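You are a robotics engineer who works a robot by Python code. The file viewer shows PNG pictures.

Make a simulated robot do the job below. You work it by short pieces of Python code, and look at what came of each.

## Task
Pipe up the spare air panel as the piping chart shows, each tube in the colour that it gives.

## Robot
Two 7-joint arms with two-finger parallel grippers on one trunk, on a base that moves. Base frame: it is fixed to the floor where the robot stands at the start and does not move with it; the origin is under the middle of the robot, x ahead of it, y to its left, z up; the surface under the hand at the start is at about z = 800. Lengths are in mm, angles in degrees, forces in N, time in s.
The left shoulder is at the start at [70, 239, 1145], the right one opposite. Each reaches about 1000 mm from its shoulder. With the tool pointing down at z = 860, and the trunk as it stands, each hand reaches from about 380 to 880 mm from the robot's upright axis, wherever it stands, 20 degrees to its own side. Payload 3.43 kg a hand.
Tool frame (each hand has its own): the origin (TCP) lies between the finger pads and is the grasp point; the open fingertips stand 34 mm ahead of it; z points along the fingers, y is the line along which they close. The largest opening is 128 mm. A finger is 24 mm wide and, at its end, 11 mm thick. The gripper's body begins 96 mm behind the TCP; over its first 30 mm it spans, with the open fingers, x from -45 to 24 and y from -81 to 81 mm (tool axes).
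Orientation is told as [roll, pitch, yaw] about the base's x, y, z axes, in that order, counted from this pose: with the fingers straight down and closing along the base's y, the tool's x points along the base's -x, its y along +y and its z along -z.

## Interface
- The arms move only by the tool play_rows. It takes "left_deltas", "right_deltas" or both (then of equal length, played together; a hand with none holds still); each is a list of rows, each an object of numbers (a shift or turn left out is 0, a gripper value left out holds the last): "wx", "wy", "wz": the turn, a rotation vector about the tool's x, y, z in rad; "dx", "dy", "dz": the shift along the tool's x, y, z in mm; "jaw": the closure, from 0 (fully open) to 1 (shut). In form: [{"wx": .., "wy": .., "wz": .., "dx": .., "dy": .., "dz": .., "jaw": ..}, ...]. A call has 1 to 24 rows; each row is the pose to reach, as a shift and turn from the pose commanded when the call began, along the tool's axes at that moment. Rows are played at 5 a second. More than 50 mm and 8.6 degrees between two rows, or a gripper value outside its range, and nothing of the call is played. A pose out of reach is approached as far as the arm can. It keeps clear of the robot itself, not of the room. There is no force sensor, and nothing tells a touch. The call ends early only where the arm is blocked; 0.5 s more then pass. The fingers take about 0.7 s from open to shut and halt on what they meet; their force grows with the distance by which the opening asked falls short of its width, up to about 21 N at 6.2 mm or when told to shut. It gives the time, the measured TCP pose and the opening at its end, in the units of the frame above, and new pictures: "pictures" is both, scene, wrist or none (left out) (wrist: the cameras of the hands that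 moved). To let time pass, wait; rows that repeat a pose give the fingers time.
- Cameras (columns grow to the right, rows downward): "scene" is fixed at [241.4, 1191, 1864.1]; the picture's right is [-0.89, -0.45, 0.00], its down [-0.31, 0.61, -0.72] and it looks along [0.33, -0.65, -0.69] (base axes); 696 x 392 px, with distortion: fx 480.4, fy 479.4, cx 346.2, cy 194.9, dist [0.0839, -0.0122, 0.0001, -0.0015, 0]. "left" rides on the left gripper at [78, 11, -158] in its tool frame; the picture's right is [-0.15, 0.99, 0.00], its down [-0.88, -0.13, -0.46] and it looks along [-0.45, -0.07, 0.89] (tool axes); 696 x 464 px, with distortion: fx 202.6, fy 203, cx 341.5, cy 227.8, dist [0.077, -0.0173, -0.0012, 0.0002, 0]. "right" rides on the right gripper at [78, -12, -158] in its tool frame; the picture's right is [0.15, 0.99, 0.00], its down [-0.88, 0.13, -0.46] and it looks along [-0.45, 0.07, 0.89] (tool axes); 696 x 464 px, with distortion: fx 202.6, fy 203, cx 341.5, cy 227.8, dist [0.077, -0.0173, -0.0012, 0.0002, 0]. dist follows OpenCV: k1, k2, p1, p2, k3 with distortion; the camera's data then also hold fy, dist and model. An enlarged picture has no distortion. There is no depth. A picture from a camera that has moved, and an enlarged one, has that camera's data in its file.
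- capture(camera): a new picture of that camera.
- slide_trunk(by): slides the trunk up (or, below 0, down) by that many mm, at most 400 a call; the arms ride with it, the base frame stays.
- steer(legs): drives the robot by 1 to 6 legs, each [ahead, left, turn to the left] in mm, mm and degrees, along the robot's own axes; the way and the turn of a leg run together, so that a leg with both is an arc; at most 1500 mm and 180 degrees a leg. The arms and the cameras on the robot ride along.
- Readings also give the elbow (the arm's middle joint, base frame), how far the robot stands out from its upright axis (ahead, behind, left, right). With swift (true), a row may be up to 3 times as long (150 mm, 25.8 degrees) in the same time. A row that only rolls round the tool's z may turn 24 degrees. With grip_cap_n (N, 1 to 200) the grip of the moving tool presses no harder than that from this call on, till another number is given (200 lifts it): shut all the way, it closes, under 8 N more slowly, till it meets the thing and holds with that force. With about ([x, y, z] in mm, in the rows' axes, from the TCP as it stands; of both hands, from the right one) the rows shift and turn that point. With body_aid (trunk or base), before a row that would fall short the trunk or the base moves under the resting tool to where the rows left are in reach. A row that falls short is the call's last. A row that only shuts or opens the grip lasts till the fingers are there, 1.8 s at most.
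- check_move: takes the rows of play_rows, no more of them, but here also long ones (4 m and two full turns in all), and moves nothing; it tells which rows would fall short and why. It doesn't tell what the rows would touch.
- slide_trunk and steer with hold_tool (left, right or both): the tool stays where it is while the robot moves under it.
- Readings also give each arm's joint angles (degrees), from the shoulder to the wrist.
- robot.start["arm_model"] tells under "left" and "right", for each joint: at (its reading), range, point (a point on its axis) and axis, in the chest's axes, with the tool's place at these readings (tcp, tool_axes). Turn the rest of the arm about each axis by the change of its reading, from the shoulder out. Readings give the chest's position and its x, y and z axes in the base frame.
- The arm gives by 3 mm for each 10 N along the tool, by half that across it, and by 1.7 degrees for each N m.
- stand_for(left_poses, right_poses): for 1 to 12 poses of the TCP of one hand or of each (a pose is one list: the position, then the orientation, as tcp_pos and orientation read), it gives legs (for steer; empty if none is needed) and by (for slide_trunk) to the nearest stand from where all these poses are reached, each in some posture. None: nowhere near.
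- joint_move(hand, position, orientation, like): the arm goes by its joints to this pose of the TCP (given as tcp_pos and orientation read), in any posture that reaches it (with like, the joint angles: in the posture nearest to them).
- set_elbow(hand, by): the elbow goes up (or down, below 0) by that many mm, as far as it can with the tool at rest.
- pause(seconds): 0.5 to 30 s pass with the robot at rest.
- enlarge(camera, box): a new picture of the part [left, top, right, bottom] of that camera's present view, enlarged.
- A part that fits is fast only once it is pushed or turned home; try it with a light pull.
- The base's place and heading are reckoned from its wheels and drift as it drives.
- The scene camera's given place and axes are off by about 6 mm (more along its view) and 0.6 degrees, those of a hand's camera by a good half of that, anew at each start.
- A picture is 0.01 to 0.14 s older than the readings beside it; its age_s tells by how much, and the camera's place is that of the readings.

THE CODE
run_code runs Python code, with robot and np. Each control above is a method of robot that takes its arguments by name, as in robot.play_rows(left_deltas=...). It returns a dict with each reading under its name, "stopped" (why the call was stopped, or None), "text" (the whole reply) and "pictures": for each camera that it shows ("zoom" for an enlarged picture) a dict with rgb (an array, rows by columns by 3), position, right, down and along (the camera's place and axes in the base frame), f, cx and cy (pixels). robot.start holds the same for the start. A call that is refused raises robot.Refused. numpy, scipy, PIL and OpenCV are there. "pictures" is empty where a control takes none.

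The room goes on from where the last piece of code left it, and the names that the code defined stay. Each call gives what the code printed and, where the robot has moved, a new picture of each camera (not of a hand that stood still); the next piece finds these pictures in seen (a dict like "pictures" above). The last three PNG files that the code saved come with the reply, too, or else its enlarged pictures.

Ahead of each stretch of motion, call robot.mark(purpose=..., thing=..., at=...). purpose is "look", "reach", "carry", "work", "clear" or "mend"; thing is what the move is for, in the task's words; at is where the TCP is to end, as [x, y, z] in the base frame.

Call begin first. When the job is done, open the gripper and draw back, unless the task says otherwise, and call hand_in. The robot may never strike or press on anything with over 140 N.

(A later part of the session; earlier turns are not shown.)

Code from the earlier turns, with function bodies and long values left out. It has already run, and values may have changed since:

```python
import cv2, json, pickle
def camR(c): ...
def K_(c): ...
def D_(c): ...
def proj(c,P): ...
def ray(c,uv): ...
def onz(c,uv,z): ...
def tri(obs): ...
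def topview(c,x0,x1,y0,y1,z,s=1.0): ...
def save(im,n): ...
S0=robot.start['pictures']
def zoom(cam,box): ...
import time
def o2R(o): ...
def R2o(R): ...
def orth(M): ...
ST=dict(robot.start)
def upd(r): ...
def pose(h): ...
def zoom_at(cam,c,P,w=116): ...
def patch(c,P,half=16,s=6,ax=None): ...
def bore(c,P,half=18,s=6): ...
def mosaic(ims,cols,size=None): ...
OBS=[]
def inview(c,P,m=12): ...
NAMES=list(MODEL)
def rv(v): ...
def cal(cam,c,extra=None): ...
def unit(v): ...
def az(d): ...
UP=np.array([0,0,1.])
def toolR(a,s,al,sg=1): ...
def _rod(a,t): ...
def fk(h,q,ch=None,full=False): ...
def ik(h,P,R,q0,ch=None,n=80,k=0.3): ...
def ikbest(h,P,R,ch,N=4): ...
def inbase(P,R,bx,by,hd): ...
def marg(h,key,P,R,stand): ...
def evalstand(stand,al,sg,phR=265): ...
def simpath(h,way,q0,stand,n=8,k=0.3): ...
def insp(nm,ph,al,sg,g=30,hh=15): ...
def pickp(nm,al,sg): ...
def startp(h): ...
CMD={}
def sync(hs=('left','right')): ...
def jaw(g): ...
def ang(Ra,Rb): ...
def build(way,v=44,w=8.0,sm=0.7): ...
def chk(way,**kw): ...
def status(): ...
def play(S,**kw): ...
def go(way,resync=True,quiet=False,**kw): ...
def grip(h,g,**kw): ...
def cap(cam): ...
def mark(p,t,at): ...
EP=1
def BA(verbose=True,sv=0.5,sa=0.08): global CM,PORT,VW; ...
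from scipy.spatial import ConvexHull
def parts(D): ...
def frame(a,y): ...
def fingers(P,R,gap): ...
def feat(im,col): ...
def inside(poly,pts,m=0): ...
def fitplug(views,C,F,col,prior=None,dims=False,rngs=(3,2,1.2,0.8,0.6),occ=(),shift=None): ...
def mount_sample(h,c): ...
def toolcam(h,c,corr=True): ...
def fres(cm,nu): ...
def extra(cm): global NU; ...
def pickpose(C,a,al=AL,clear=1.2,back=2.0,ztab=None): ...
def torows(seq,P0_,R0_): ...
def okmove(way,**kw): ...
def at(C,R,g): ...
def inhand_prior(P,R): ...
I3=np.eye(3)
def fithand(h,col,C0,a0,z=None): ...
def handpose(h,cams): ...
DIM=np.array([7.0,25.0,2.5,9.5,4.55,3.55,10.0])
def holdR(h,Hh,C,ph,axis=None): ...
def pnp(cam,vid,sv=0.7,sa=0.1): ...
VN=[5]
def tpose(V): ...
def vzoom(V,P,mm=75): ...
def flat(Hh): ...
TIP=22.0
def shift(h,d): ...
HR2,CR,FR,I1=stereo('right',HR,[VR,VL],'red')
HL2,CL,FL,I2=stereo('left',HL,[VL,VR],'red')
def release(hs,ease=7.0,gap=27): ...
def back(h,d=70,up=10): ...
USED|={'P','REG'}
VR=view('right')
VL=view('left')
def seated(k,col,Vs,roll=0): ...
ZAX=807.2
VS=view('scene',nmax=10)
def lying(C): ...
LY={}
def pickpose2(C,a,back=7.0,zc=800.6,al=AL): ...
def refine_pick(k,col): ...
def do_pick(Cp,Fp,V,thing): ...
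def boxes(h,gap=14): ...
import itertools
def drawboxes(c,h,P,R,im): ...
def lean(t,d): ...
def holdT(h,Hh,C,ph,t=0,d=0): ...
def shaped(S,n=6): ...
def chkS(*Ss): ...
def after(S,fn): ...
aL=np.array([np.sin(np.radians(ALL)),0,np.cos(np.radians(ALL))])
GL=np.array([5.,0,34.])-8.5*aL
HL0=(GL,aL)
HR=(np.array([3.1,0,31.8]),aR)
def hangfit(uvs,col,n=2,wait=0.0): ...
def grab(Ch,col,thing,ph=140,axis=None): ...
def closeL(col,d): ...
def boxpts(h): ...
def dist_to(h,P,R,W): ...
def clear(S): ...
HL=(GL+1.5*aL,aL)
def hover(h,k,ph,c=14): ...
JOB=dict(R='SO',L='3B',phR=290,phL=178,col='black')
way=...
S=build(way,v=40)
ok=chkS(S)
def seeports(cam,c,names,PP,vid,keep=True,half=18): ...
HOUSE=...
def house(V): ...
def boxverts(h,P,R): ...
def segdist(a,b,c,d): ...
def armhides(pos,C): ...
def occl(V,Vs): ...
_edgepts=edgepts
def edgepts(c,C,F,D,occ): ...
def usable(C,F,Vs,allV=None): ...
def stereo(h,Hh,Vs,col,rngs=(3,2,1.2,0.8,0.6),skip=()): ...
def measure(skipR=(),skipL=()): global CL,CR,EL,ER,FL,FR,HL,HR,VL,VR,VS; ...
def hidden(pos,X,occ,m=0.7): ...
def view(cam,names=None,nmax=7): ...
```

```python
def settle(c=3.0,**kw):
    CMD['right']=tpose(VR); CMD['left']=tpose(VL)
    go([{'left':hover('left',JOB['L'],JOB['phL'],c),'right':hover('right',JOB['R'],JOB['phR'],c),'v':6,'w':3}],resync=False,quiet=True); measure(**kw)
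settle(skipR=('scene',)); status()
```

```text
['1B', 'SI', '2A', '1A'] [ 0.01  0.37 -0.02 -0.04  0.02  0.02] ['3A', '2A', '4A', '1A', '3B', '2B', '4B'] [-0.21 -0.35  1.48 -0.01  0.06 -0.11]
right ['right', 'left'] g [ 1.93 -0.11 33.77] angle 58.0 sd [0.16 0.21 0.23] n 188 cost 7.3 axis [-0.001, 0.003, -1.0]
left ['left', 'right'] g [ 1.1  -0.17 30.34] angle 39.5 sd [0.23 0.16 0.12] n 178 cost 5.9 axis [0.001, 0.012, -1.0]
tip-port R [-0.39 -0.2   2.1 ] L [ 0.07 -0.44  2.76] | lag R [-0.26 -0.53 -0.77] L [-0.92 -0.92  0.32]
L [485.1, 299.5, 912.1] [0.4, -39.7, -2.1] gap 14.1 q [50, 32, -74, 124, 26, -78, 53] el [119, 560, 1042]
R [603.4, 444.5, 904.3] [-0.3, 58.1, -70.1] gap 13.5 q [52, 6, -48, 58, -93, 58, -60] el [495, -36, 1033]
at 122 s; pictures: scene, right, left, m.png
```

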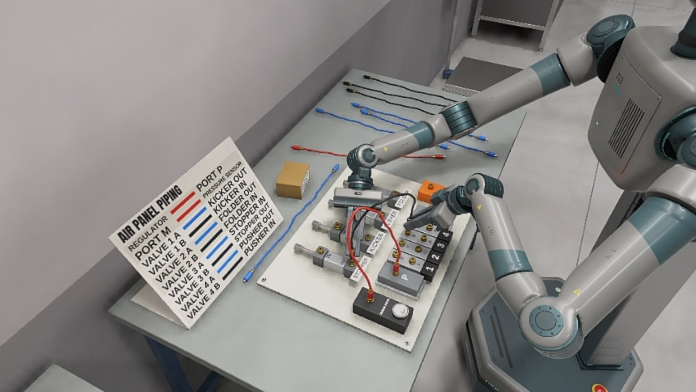

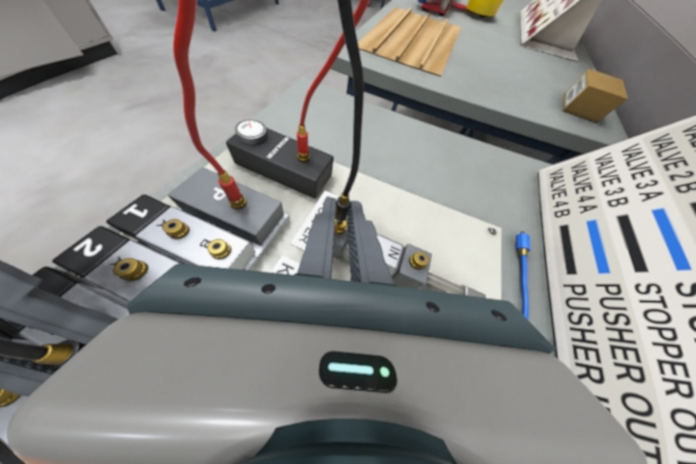

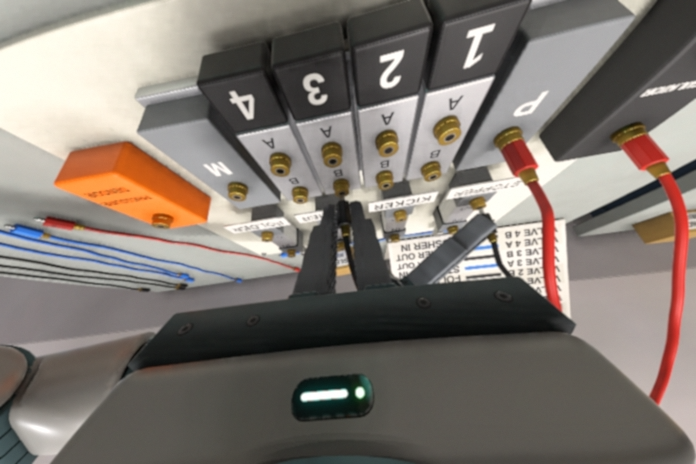

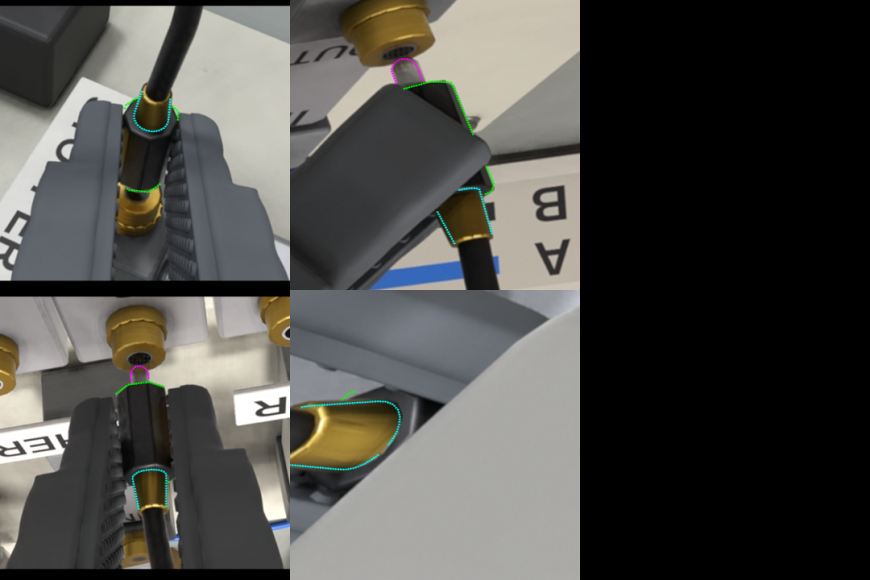

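```python
def push(over=10.0,**kw):
    a={'right':shift('right',[-ER[0],-ER[1],-ER[2]]),'left':shift('left',[-EL[0],-EL[1],-EL[2]]),'v':4}
    b={'right':shift('right',[-ER[0],-ER[1],-ER[2]-9.3-over]),'left':shift('left',[-EL[0],-EL[1],-EL[2]-9.3-over]),'v':5}
    mark('work','%s tube into its fittings'%JOB['col'],b['right'][0]+[0,0,over]); go([a,b],resync=False,quiet=True); measure(**kw); print('FACE GAP R %.2f L %.2f'%(ER[2]+9.5,EL[2]+9.5),ST['right_finger_gap'],ST['left_finger_gap'])
push(skipR=('scene',))
```

```text
['1B', 'SI', '2A', '1A'] [-0.38  0.93 -0.36 -0.06 -0.01 -0.04] ['3A', '2A', '4A', '1A', '2B', '4B'] [-0.61 -0.3   1.35  0.03 -0.01 -0.14]
right ['right', 'left'] g [ 2.03 -0.22 33.72] angle 60.2 sd [0.17 0.21 0.23] n 172 cost 7.2 axis [0.01, -0.021, -1.0]
left ['left', 'right', 'scene'] g [ 1.12  0.03 29.72] angle 42.4 sd [0.22 0.16 0.09] n 188 cost 8.2 axis [-0.033, -0.002, -0.999]
tip-port R [ 0.16 -0.33 -9.6 ] L [-1.5   0.11 -9.03] | lag R [-0.23 -0.51  8.43] L [-1.63 -0.67  9.83]
FACE GAP R -0.10 L 0.47 13.5 14.1
at 124 s; pictures: scene, right, left, m.png
```

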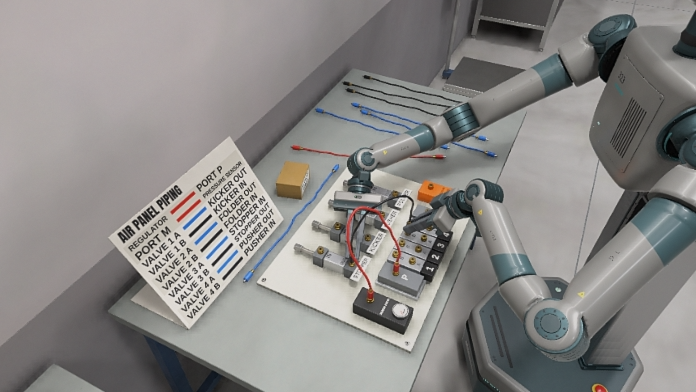

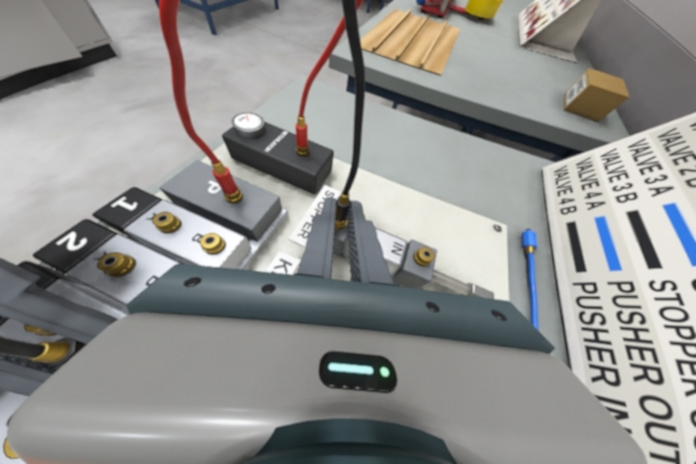

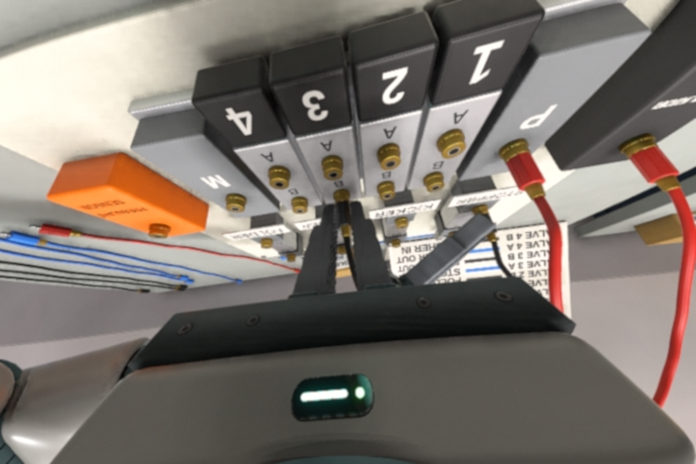

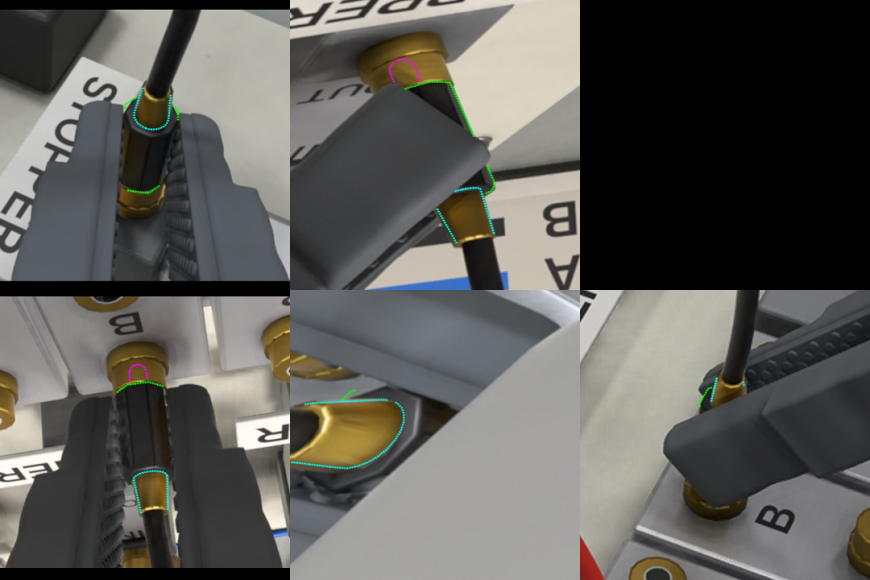

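```python
def seated(k,col,Vs):
    C0=PORT[k]+[0,0,12.5]; zs=usable(C0,frame(-UP,az(0)),Vs); best=None
    if not zs: print(k,'not seen'); return []
    pr=lambda C,F: np.r_[(C+12.5*F[:,2]-PORT[k])[:2]/0.25,F[:2,2]/0.03]
    for ro in(0,15,30):
        C,F,I=fitplug(zs,C0,frame(-UP,az(ro)),col,prior=pr,shift=[0.1]*len(zs),rngs=(2.5,1.5,.8,.6))
        if best is None or I['cost']/max(I['n'],1)<best[2]['cost']/max(best[2]['n'],1): best=(C,F,I)
    C,F,I=best; print(k,[z['cam'] for z in zs],'face-port',C+12.5*F[:,2]-PORT[k],'tilt %.1f'%np.degrees(np.arccos(-F[2,2])),'n',I['n'],'cost %.1f'%I['cost'])
    return I['ims']
def letgo(dR=80,upR=20,dL=80,upL=0,gap=26):
    global VR,VL,VS
    lag={'right':(tpose(VR)[0]-CMD['right'][0])[2],'left':(tpose(VL)[0]-CMD['left'][0])[2]}
    mark('clear','%s tube'%JOB['col'],back('right',dR,upR)[0])
    S={}
    for h in lag:
        P,R=shift(h,[0,0,max(0,lag[h]-2.5)]); S[h]=[(P,R,1.0),(P,R,jaw(gap))]
    play(S)
    go([{'left':back('left',dL,upL),'right':back('right',dR,upR),'v':25}],resync=False,quiet=True); status(); USED.update([JOB['R'],JOB['L']])
    time.sleep(1); VR=view('right'); VL=view('left'); VS=dict(cam='scene',c=cap('scene'),e=np.zeros(6)); print(VR['ports'],VL['ports'])
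    sz=(290,290); pad=lambda L:[cv2.resize(i,sz,interpolation=cv2.INTER_AREA) for i in L]+[np.zeros((*sz,3),np.uint8)]*(3-len(L))
    save(mosaic(pad(seated(JOB['R'],JOB['col'],[VR,VL,VS]))+pad(seated(JOB['L'],JOB['col'],[VL,VR,VS])),3),'m.png')
letgo()
```

```text
L [434.8, 302.5, 959.0] [0.4, -39.8, -2.0] gap 25.6 q [51, 36, -72, 135, 29, -86, 57] el [101, 578, 1061]
R [626.4, 382.7, 951.9] [0.0, 58.1, -70.1] gap 26.3 q [52, 15, -46, 70, -92, 62, -54] el [520, -97, 1040]
['2B', '1B', 'SI', '3A', '4A', '2A', '1A'] ['3A', '2A', '4A', '1A', '2B', '4B', 'M']
SO ['right', 'left', 'scene'] face-port [-0.04 -0.1   0.37] tilt 0.3 n 406 cost 17.8
3B ['left', 'scene'] face-port [-0.17 -0.15  0.1 ] tilt 0.2 n 278 cost 13.7
at 126 s; pictures: scene, right, left, m.png
```

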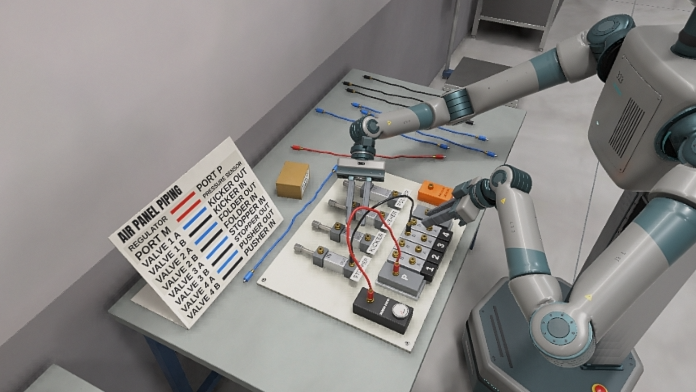

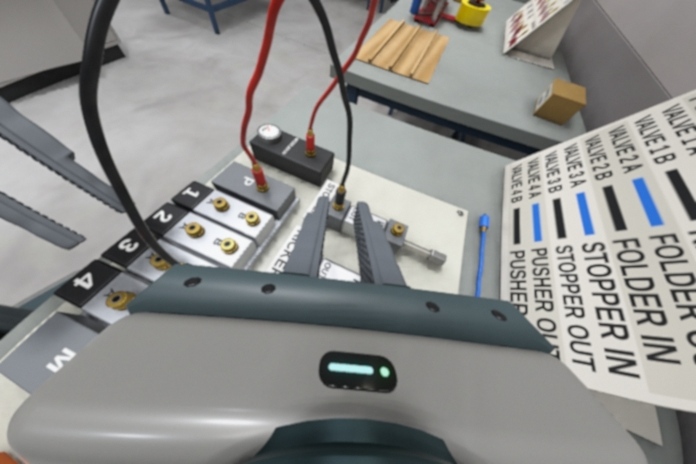

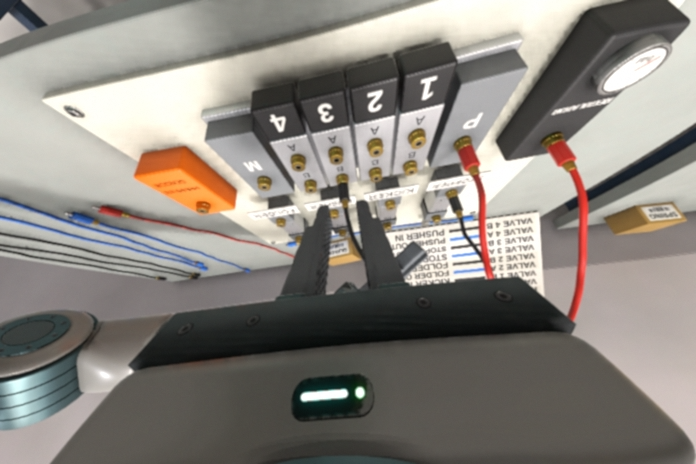

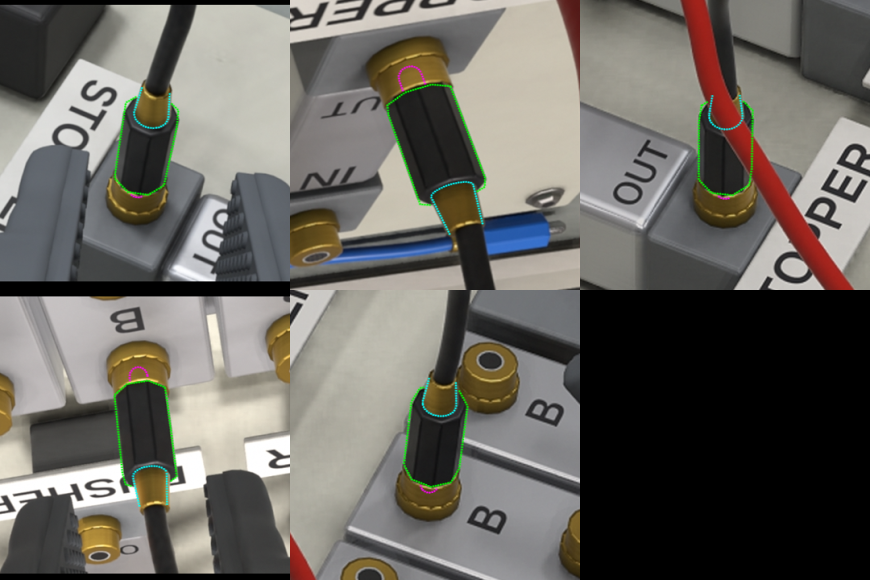

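```python
zb=cal('scene',zoom('scene',[268,150,358,205]))
C0=onz(cal('scene',VS['c']),(335,168),ZAX); print(C0)
a=az(270); zz=vzoom(VS,C0)
C,F,I=fitplug([zz],C0,frame(a,np.cross(UP,a)),'blue',prior=lying(0),rngs=(8,6,4,3,2,1.2,.8)); LY['b0']=(C,F); print(C,np.degrees(np.arctan2(F[1,2],F[0,2]))%360)
save(mosaic([zb['rgb'],I['ims'][0]],2),'m.png')
```

```text
[848.27  96.7  807.2 ]
[845.29  98.4  807.2 ] 269.97292397662943
at 126 s; pictures: m.png
```

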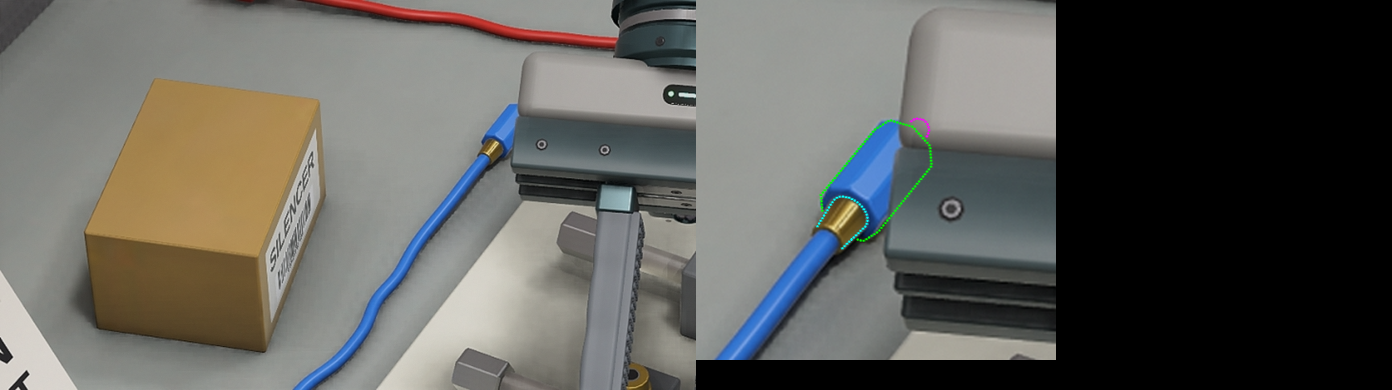

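```python
B1=onz(zb,(264,352),800.2); d=ray(zb,(258,258)); t=(B1[:2]-zb['position'][:2])@d[:2]/(d[:2]@d[:2]); ztop=(zb['position']+t*d)[2]
BOX=np.array([onz(zb,uv,ztop) for uv in[(258,258),(85,234),(154,79),(319,100)]]); print(B1,ztop,'\n',BOX)
u=np.linspace(0,1,12); BOXP=np.array([(BOX[0]*(1-a)+BOX[1]*a)*(1-b)+(BOX[3]*(1-a)+BOX[2]*a)*b-[0,0,zz_] for a in u for b in u for zz_ in(0,25)])
cs0=cal('scene',S0['scene']); print('panel corners',[onz(cs0,uv,806).round() for uv in[(352,162),(257,283),(411,352)]],'chart foot',[onz(cs0,uv,801).round() for uv in[(284,219),(189,329)]])
C,F=LY['b0']
stand=(0,0,0,0)
for al in(55,60,65):
    for dy in(0,10,20):
        Pg,Rg=pickpose2(C,az(270+dy),al=al); s=''
        for dz in(0,-60,-120):
            b=ikbest('right',Pg,Rg,np.array(ST['chest position'])+[0,0,dz],1); s+=' %s'%(None if b is None else (b[0].round().astype(int).tolist(),round(b[1])),)
        print(al,dy,'box clearance %.0f'%dist_to('right',Pg,Rg,BOXP).min(),s)
```

```text
[873.36 277.07 800.2 ] 857.4374553162552 
 [[872.54 276.5  857.44]
 [948.72 298.32 857.44]
 [980.1  192.97 857.44]
 [904.11 170.69 857.44]]
panel corners [array([812.,  40., 806.]), array([807., 611., 806.]), array([368., 607., 806.])] chart foot [array([875., 375., 801.]), array([877., 796., 801.])]
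55 0 box clearance 36  None None None
55 10 box clearance 43  None None None
55 20 box clearance 43  None ([77, 0, -103, 14, -112, 89, -63], 12) ([84, 7, -108, 31, -106, 95, -56], 20)
60 0 box clearance 40  None None None
60 10 box clearance 45  None None None
60 20 box clearance 50  None ([79, 7, -103, 27, -108, 89, -58], 25) ([85, 10, -106, 36, -103, 93, -55], 22)
65 0 box clearance 45  None None None
65 10 box clearance 48  None None ([85, 8, -106, 26, -97, 93, -53], 22)
65 20 box clearance 52  ([69, -6, 36, 10, -61, -82, 102], 8) ([80, 11, -101, 32, -106, 88, -57], 27) ([87, 13, -108, 40, -98, 90, -54], 25)
at 126 s; pictures: none, as the robot has not moved
```

```python
C,F=LY['b0']; AL0=60; YO=14
Pg,Rg=pickpose2(C,az(270+YO),al=AL0); pre=Pg-45*Rg[:,2]+[-5,-5,8]
sync(); p,R=pose('right')
way=[{'right':(p+[25,-90,60],R),'left':holdR('left',HL0,[450,295,1010],165),'rj':30},
     {'right':(pre+[0,0,120],Rg),'left':holdR('left',HL0,[450,270,1090],145),'rj':36}]
S=build(way); clear(S)
S2=after(S,lambda:build([{'right':(Pg+[0,0,120],Rg),'left':way[-1]['left']}]))
if chkS(S,S2):
    mark('reach','blue tube, first plug',Pg); play(S); status()
```

```text
hand clearance, plug distance: [(130, 192), (144, 189), (151, 191), (162, 202), (179, 218), (198, 237), (211, 256), (219, 277), (228, 298), (235, 320), (239, 343), (243, 365), (248, 388), (253, 409), (256, 425), (257, 430)]
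[16, 4] every row is in reach
L [436.2, 280.5, 1112.7] [-0.2, -37.9, -34.8] gap 25.6 q [71, 39, -63, 132, 73, -76, 25] el [130, 621, 1184]
R [833.6, 127.2, 1004.6] [-0.1, -30.2, -75.9] gap 35.3 q [84, 7, -85, 30, -122, 104, -56] el [561, -2, 1234]
at 131 s; pictures: scene, right, left
```

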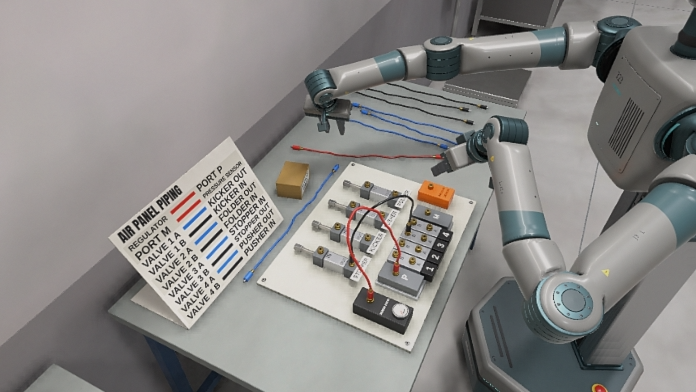

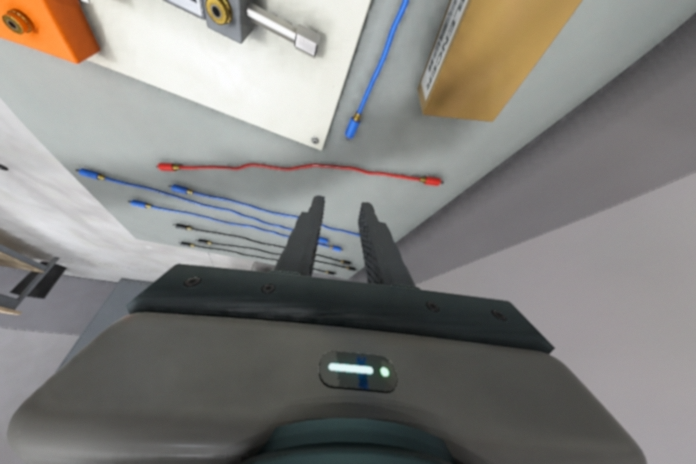

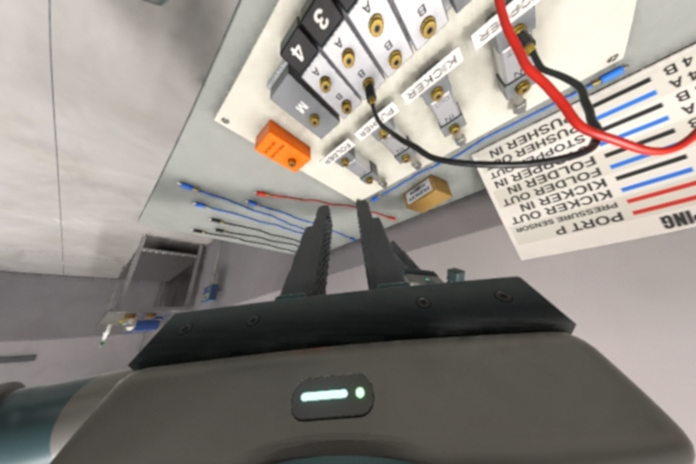

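```python
upd(robot.slide_trunk(by=-120)); status()
Cp,Fp,V=refine_pick('b0','blue')
Pg,Rg=pickpose2(Cp,az(270+YO),al=AL0); print(Pg); okmove([{'right':(Pg,Rg)}])
```

```text
L [436.2, 280.2, 991.8] [-0.2, -37.9, -34.8] gap 25.6 q [72, 39, -63, 132, 73, -76, 25] el [132, 621, 1066]
R [831.8, 127.6, 884.6] [-0.1, -30.1, -75.9] gap 35.3 q [83, 7, -84, 30, -123, 104, -56] el [560, 5, 1116]
b0 moved [ 0.28 -1.23 -0.  ] az 270.4 n 146 cost 20.9 cam-tcp [ 0.81 -1.85  0.72]
[842.28 110.37 836.04]
4 rows; every row is in reach
at 133 s; pictures: scene, right, left, m.png
```

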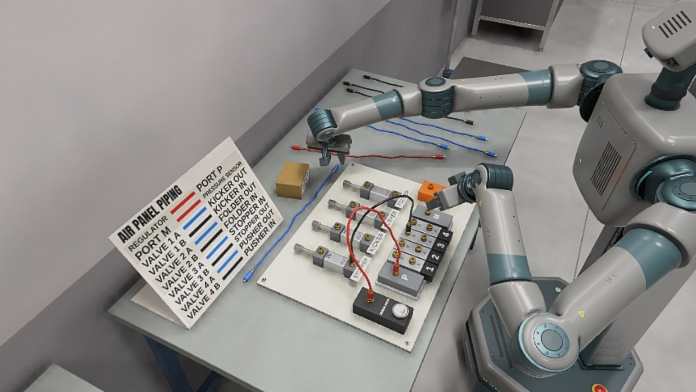

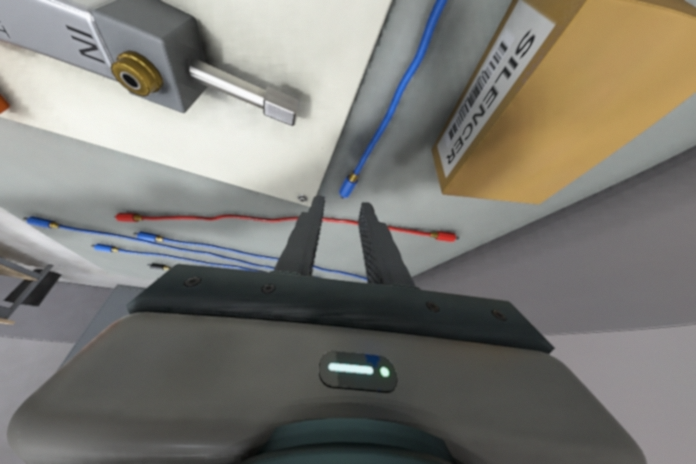

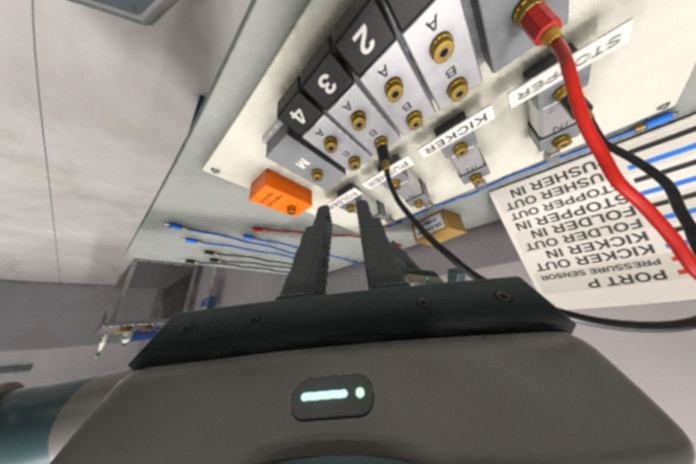

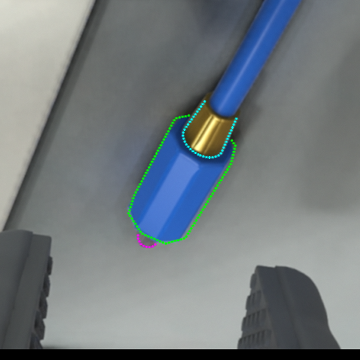

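```python
CMD['right']=tpose(V); mark('reach','blue tube, first plug',Pg)
go([{'right':(Pg,Rg),'rj':30,'v':18}],resync=False); grip('right',0); time.sleep(.6)
c=cap('right'); P,R=handpose('right',[c]); g=R.T@(Cp-P); print('expected',g)
a=np.array([-np.sin(np.radians(AL0)),0,np.cos(np.radians(AL0))])
C,F,I=fithand('right','blue',g*[1,0,1],a); print(C,np.degrees(np.arctan2(-F[0,2],F[2,2]))); save(I['ims'][0],'m.png')
HR=(g*[1,0,1],a)
if 12.5<ST['right_finger_gap']<15.5:
    mark('carry','blue tube',P+[0,0,120]); upd(robot.slide_trunk(by=120)); status()
```

```text
5 rows t 134.7 {'right': ([-1.9, 1.5, -1.4], np.float64(0.47))}
right gap 13.6
expected [ 1.35  1.17 31.96]
[ 5.31 -0.49 24.71] 59.897411463541154
L [436.5, 280.4, 1111.2] [-0.5, -38.0, -34.8] gap 25.6 q [72, 39, -63, 132, 73, -76, 25] el [130, 620, 1186]
R [843.0, 111.3, 952.3] [0.1, -30.0, -75.9] gap 13.6 q [80, 7, -85, 26, -123, 99, -57] el [556, -1, 1208]
at 137 s; pictures: scene, right, left, m.png
```

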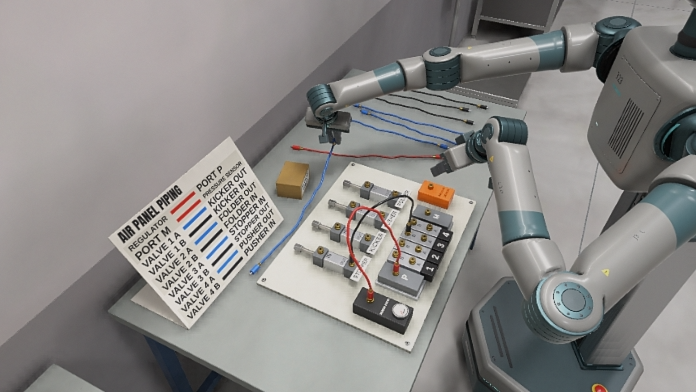

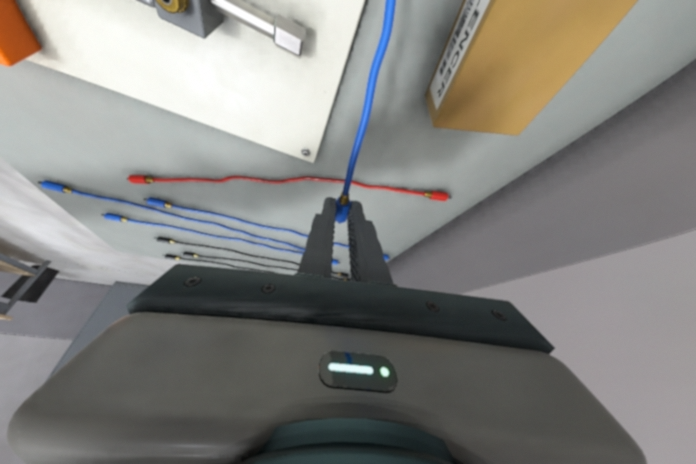

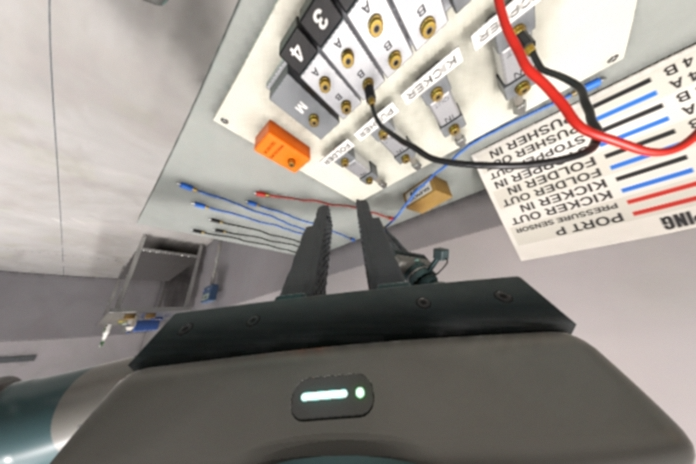

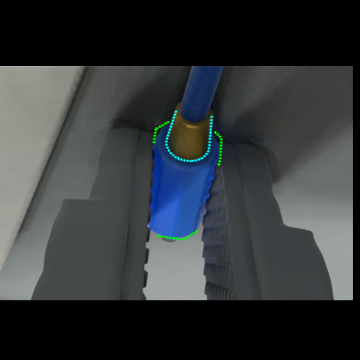

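```python
HANG=np.array([575,17,913.]); WAIT=holdR('left',HL0,HANG+100*az(140)+[0,0,60],140)
sync()
S1=build([{'right':holdT('right',HR,[838,80,1170],280,38,92),'left':holdR('left',HL0,[440,240,1050],142),'lj':54,'v':36},
          {'right':holdT('right',HR,[835,65,1240],278,25,92),'left':holdR('left',HL0,[440,200,1020],140),'n':6}])
S2=after(S1,lambda:shaped(build([{'right':holdT('right',HR,[822,25,1305],276,24,96),'left':holdR('left',HL0,[445,180,1010],140)},
          {'right':holdT('right',HR,[745,-50,1318],272,25,125),'left':holdR('left',HL0,[465,130,990],140)},
          {'right':holdT('right',HR,[660,-70,1310],270,28,165),'left':WAIT}],sm=0.3)))
if chkS(S1,S2):
    mark('carry','blue tube',S2['right'][-1][0]); play(S1); play(S2); status()
```

```text
[15, 13] every row is in reach
L [484.9, 92.1, 993.5] [0.2, -37.7, -40.0] gap 54.0 q [61, 14, -76, 122, 48, -77, 32] el [250, 487, 1086]
R [649.8, -94.6, 1326.8] [39.8, 44.8, -57.6] gap 13.6 q [59, 84, -24, 117, -68, 66, -41] el [432, -522, 1272]
at 145 s; pictures: scene, right, left
```

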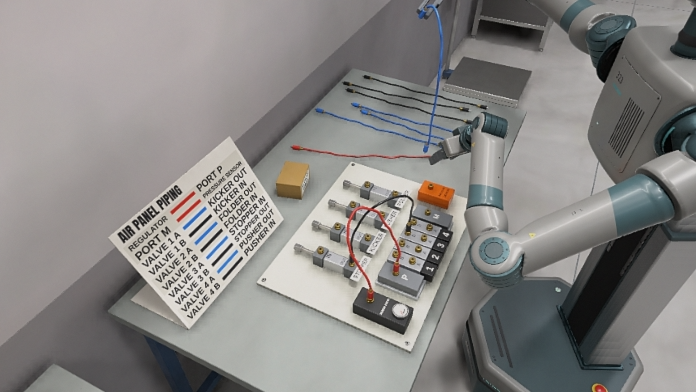

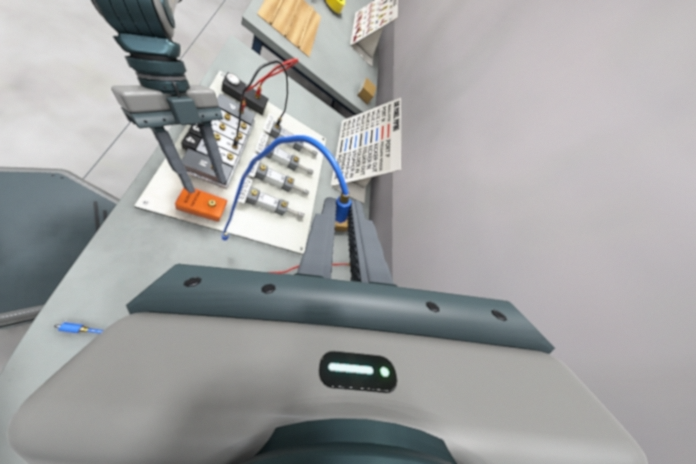

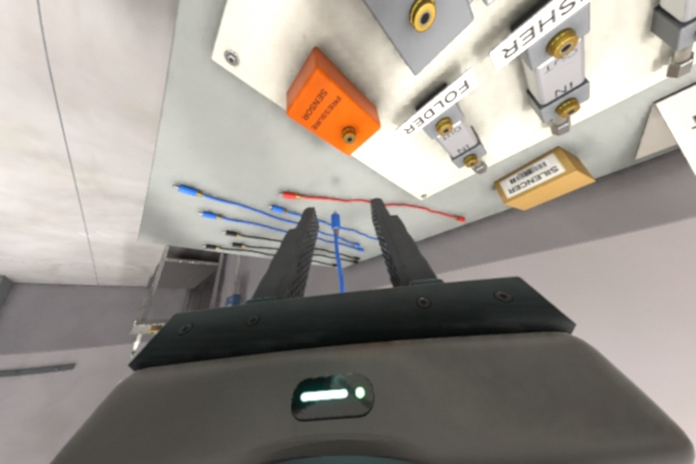

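```python
Cs=hangfit({'scene':(426,148),'right':(225,237),'left':(336,220)},'blue',n=2)
```

```text
rough [572.43  -7.96 916.06] [2.6, 0.6, 2.4]
[560.28   0.76 918.08] [4.5, 1.9, 3.9] fit [558.57   3.1  919.32] [ 0.02  0.02 -1.  ] sh [-5.06  0.02 -0.38  1.64 -2.65 -1.26]
[553.79   3.96 917.45] [2.0, 1.1, 2.3] fit [552.45   4.74 920.54] [ 0.01  0.02 -1.  ] sh [-2.17 -0.57  0.85  1.59 -1.45 -1.87]
at 150 s; pictures: m.png
```

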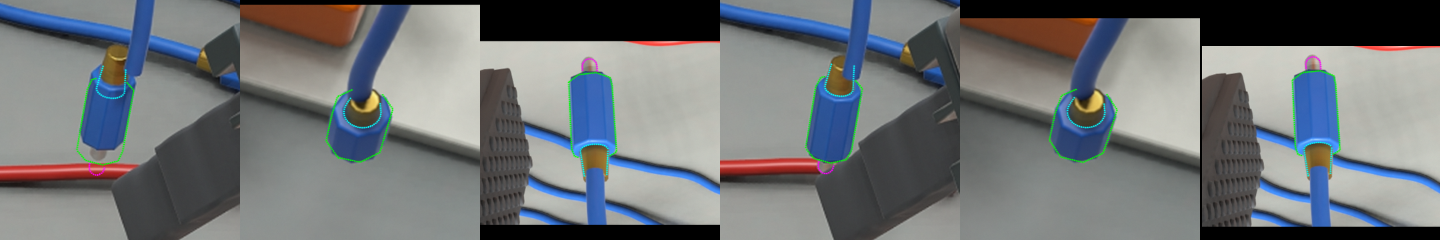

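```python
upd(robot.pause(seconds=4)); Cs=hangfit({'scene':(428,148),'right':(223,234),'left':(336,220)},'blue',n=2)
```

```text
rough [566.02  -3.37 920.75] [3.3, 0.3, 3.3]
[555.07   1.96 916.29] [0.6, 0.6, 0.7] fit [554.34   3.31 919.25] [ 0.01  0.02 -1.  ] sh [-0.55  0.67  1.24  1.4  -0.75 -0.6 ]
[555.05   1.96 916.3 ] [0.6, 0.6, 0.7] fit [554.36   3.32 919.19] [ 0.01  0.02 -1.  ] sh [-0.53  0.63  1.21  1.37 -0.76 -0.56]
at 156 s; pictures: scene, m.png
```

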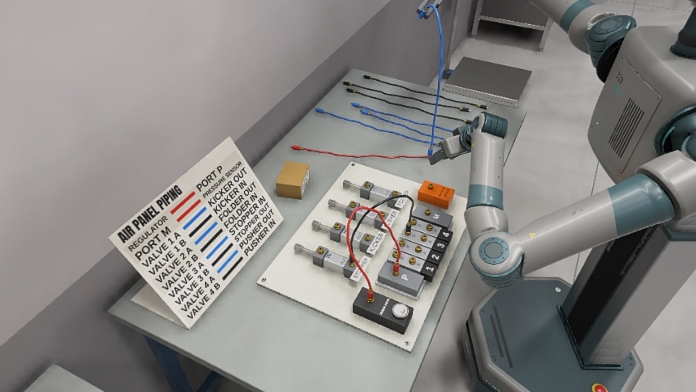

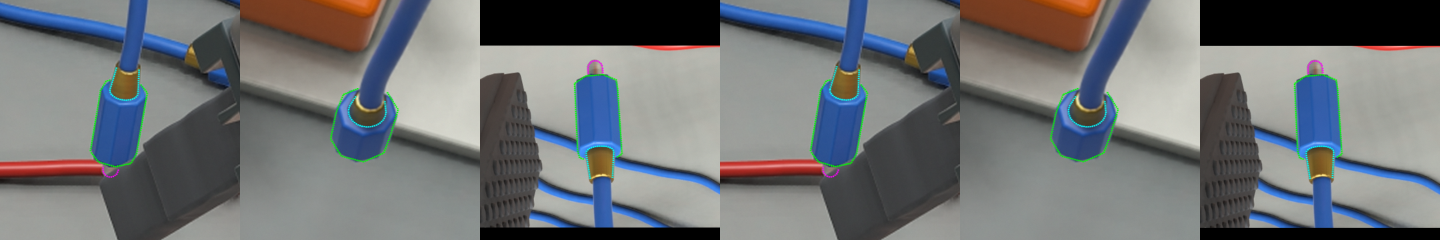

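```python
def grab(Ch,col,thing,ph=140):
    Pg,RL=holdR('left',HL0,Ch,ph); sync(['left'])
    way=[{'left':(Pg+40*az(ph)+[0,0,16],RL),'lj':50,'v':36},{'left':(Pg+[0,0,2],RL),'v':24}]
    if not okmove(way): return None
    mark('reach',thing,Pg); go(way)
    c=cap('left'); P,R=handpose('left',[c]); ge=R.T@(Ch-P); n=np.cross(I3[1],aL)
    z=zoom_at('left',toolcam('left',c),GL,w=80)
    C,F,I=fitplug([toolcam('left',z)],ge,frame(aL,I3[1]),col,occ=fingers(np.zeros(3),I3,50),rngs=(7,5,4,3,2,1.2,.8),prior=lambda C,F:np.r_[(C-ge)@aL/0.7,(F[:,2]-aL)/0.03]); d=C-GL
    print('expected along %.1f across %.1f; seen along %.1f, across %.1f, y %.1f'%((ge-GL)@aL,(ge-GL)@n,d@aL,d@n,d[1]),I['n'])
    if abs(d@aL)>7 or abs(d@n)>9 or abs(d[1])>15: save(mosaic(I['ims']+[z['rgb']],2),'m.png'); print('not closing'); return None
    al=d@aL; corr=(al-1.0) if abs(al-1.0)>1.8 else 0
    P,R=CMD['left']; dd=R@aL*corr
    play({'left':[(P+dd*0.8,R,jaw(42)),(P+dd,R,jaw(28)),(P+dd,R,1.0)] if corr else [(P,R,1.0)]}); time.sleep(.6); print('gap',ST['left_finger_gap'])
    g0=GL+(al-corr)*aL+(ge-GL)@n*n
    z=zoom_at('left',toolcam('left',cap('left')),GL,w=80); pr=inhand_prior(np.zeros(3),I3)
    C,F,I2=fitplug([toolcam('left',z)],g0,frame(aL,I3[1]),col,occ=fingers(np.zeros(3),I3,13),rngs=(4,3,2,1.2,.8),prior=lambda C,F:np.r_[pr(C,F),(C-g0)/1.0,(F[:,2]-aL)/0.02])
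    print('left',C,'%.1f'%np.degrees(np.arctan2(F[0,2],F[2,2])),'along %.1f across %.1f'%((C-GL)@aL,(C-GL)@n))
    save(mosaic(I['ims']+I2['ims'],2),'m.png'); return flat((C,F[:,2]))
HL=grab(np.array([556,2,918.]),'blue','blue tube, second plug'); status()
```

```text
6 rows; every row is in reach
6 rows t 158.1 {'left': ([-1.4, 1.0, 1.1], np.float64(0.19))}
expected along 2.9 across -1.4; seen along 2.4, across 0.5, y 0.1 151
gap 13.8
left [ 1.11  0.01 29.77] 38.9 along 2.8 across -0.5
L [541.3, 13.7, 942.1] [-0.2, -38.0, -40.2] gap 13.8 q [58, 3, -80, 106, 43, -71, 29] el [277, 404, 1058]
R [649.9, -94.8, 1326.9] [39.8, 44.8, -57.6] gap 13.6 q [59, 83, -24, 117, -68, 66, -41] el [432, -522, 1268]
at 160 s; pictures: scene, left, m.png
```

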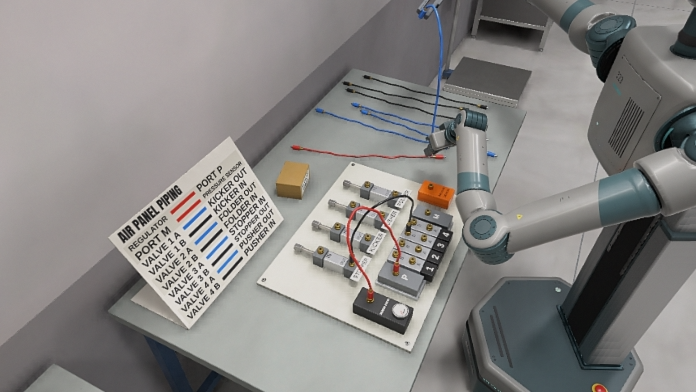

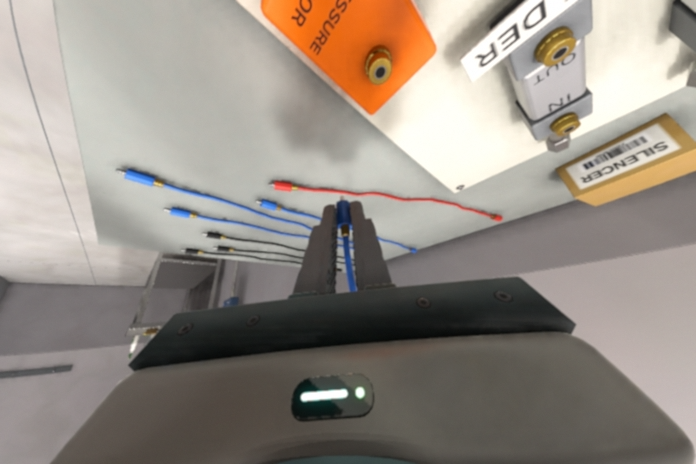

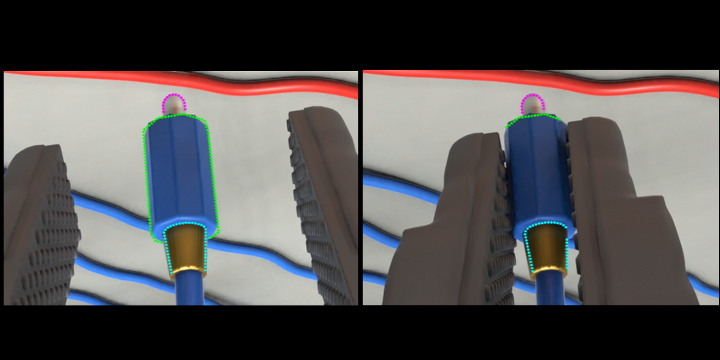

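```python
sync(); JOB=dict(R='SI',L='3A',phR=270,phL=176,col='blue')
way=[{'left':holdR('left',HL,[535,40,985],145),'right':holdT('right',HR,[670,-10,1295],270,26,168)},
     {'left':holdR('left',HL,[462,240,1050],165),'right':holdT('right',HR,[700,340,1130],270,10,200)},
     {'left':hover('left','3A',174,110),'right':holdR('right',HR,PORT['SI']+[5,-15,140],270)},
     {'left':hover('left','3A',176),'right':hover('right','SI',270),'v':28}]
S=build(way,v=40); clear(S)
if chkS(S):
    mark('carry','blue tube to STOPPER IN and valve 3 A',S['right'][-1][0]); play(S); status(); measure()
```

```text
hand clearance, plug distance: [(268, 398), (253, 369), (237, 341), (223, 320), (211, 303), (201, 289), (194, 277), (189, 268), (182, 262), (178, 260), (177, 261), (169, 264), (161, 269), (155, 271), (149, 274), (145, 279), (141, 283), (139, 286), (137, 287), (135, 288), (133, 289), (133, 290)]
[22] every row is in reach
L [438.4, 301.9, 922.2] [0.1, -39.2, -4.0] gap 13.8 q [47, 36, -72, 131, 27, -80, 52] el [84, 574, 1041]
R [690.5, 440.1, 913.2] [0.2, 59.9, -90.1] gap 13.6 q [53, 10, -51, 58, -100, 42, -44] el [507, -56, 1040]
['SI', '2B', '1B', '1A'] [ 1.07  0.54 -1.04 -0.05  0.05 -0.09] ['2A', '3A', '1A', '4A', '2B', '1B', '4B'] [-0.65 -0.19  0.06 -0.01  0.04 -0.09]
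right ['right', 'left', 'scene'] g [ 2.43 -0.19 31.86] angle 64.5 sd [0.11 0.15 0.18] n 258 cost 13.3 axis [0.007, -0.08, -0.997]
left ['left'] g [ 1.56  0.17 29.05] angle 39.9 sd [1.61 0.27 0.94] n 63 cost 2.0 axis [-0.013, 0.003, -1.0]
tip-port R [ 0.71 -5.84 12.86] L [-1.19  2.19 13.39] | lag R [ 0.63 -4.53 -2.17] L [-0.22  1.94 -0.97]
at 168 s; pictures: scene, right, left, m.png
```

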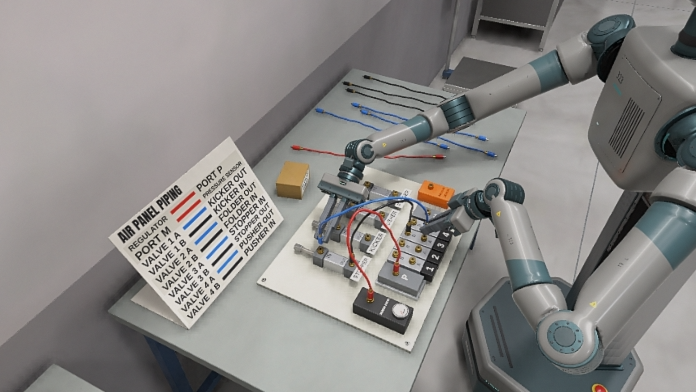

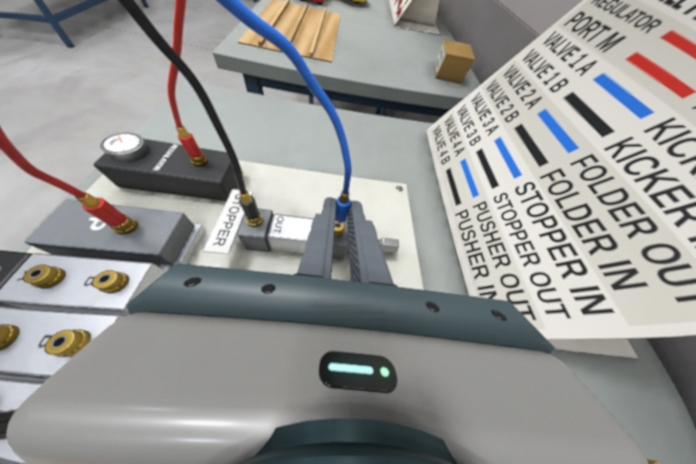

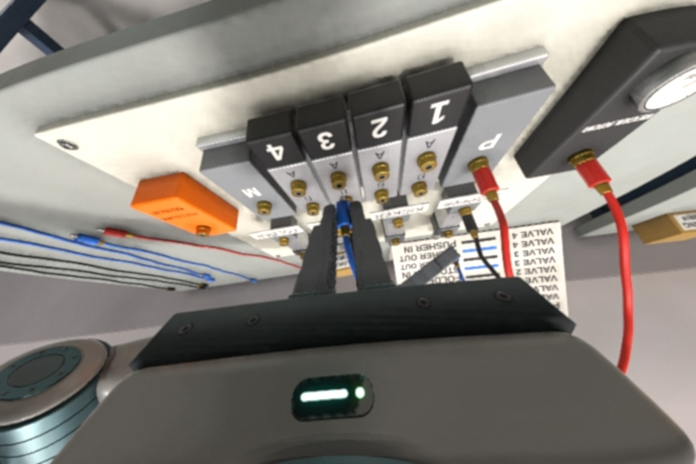

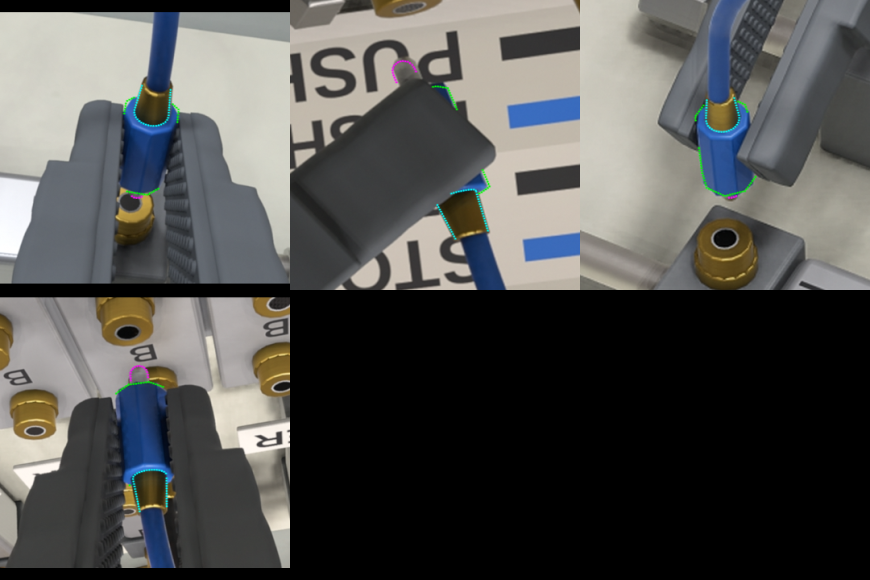

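```python
z=vzoom(VS,CL,60); im=z['rgb'].copy()
for P_,col_ in((CL+TIP*FL[:,2],(255,0,255)),(CL-22.5*FL[:,2],(0,255,255)),(CL-12.5*FL[:,2],(0,255,0))): cv2.circle(im,tuple(proj(z,P_)[0].round().astype(int)),3,col_,1)
save(im,'m.png'); print(armhides(z['position']+unit(CL-z['position'])*60,CL),[len(e[3]) for e in _edgepts(z,CL,FL,DIM,occl(VS,[VR,VL,VS]))[0]])
```

```text
False [9, 9, 0]
at 168 s; pictures: m.png
```

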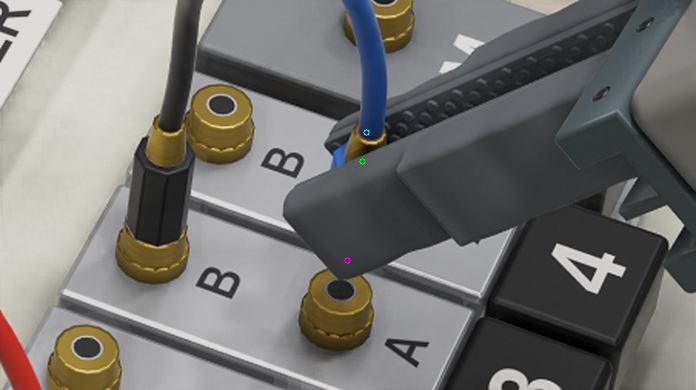

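```python
def fingers(P,R,gap):
    out=[]
    for s in(1,-1):
        for yz in(((0,34),(9,34),(11,25),(11,5),(0,5)),((0,5),(14,5),(0,-90),(19,-90),(17,-30))):
            out.append(np.array([[x,s*(gap/2+y),z] for x in(-11.5,11.5) for y,z in yz],float)@R.T+P)
    return out
def usable(C,F,Vs,allV=None):
    zs=[]
    for V in Vs:
        cc=cal(V['cam'],V['c'],V['e'])
        if not inview(cc,C,6) or (V is not Vs[0] and armhides(cc['position']+unit(C-cc['position'])*60,C)): continue
        z=vzoom(V,C); z['occ']=occl(V,allV or Vs); z['cam']=V['cam']
        if sum(len(e[3]) for e in edgepts(z,C,F,DIM,())[0])>=12: zs.append(z)
    return zs
H2,CL,FL,I2=stereo('left',HL,[VL,VR,VS],'blue'); HL=flat(H2); print(CL+TIP*FL[:,2]-PORT['3A'])
settle(); status()
```

```text
left ['left', 'scene'] g [ 1.69  0.18 28.76] angle 39.8 sd [0.35 0.18 0.2 ] n 85 cost 3.1 axis [-0.012, 0.003, -1.0]
[-1.46  2.21 13.53]
['2B', '1B'] [ 0.19  1.71  0.04 -0.1   0.01 -0.12] ['3A', '2A', '4A', '1A', '2B', '4B', '1B'] [ 0.2  -0.13  0.47 -0.05  0.   -0.05]
right ['right', 'left', 'scene'] g [ 2.3  -0.34 32.2 ] angle 64.5 sd [0.11 0.16 0.17] n 275 cost 12.7 axis [-0.001, -0.004, -1.0]
left ['left', 'scene'] g [ 1.63  0.05 28.84] angle 39.7 sd [0.35 0.17 0.2 ] n 86 cost 3.1 axis [-0.004, 0.006, -1.0]
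tip-port R [1.01 0.91 4.74] L [ 1.1  -1.84  3.82] | lag R [1.13 0.8  2.15] L [ 1.25 -1.94  0.95]
L [440.1, 298.9, 913.1] [0.4, -39.6, -4.1] gap 13.8 q [46, 36, -72, 130, 25, -80, 52] el [84, 565, 1034]
R [690.4, 445.3, 902.7] [0.1, 64.3, -90.0] gap 13.6 q [51, 8, -48, 55, -95, 40, -53] el [500, -48, 1032]
at 170 s; pictures: scene, right, left, m.png
```

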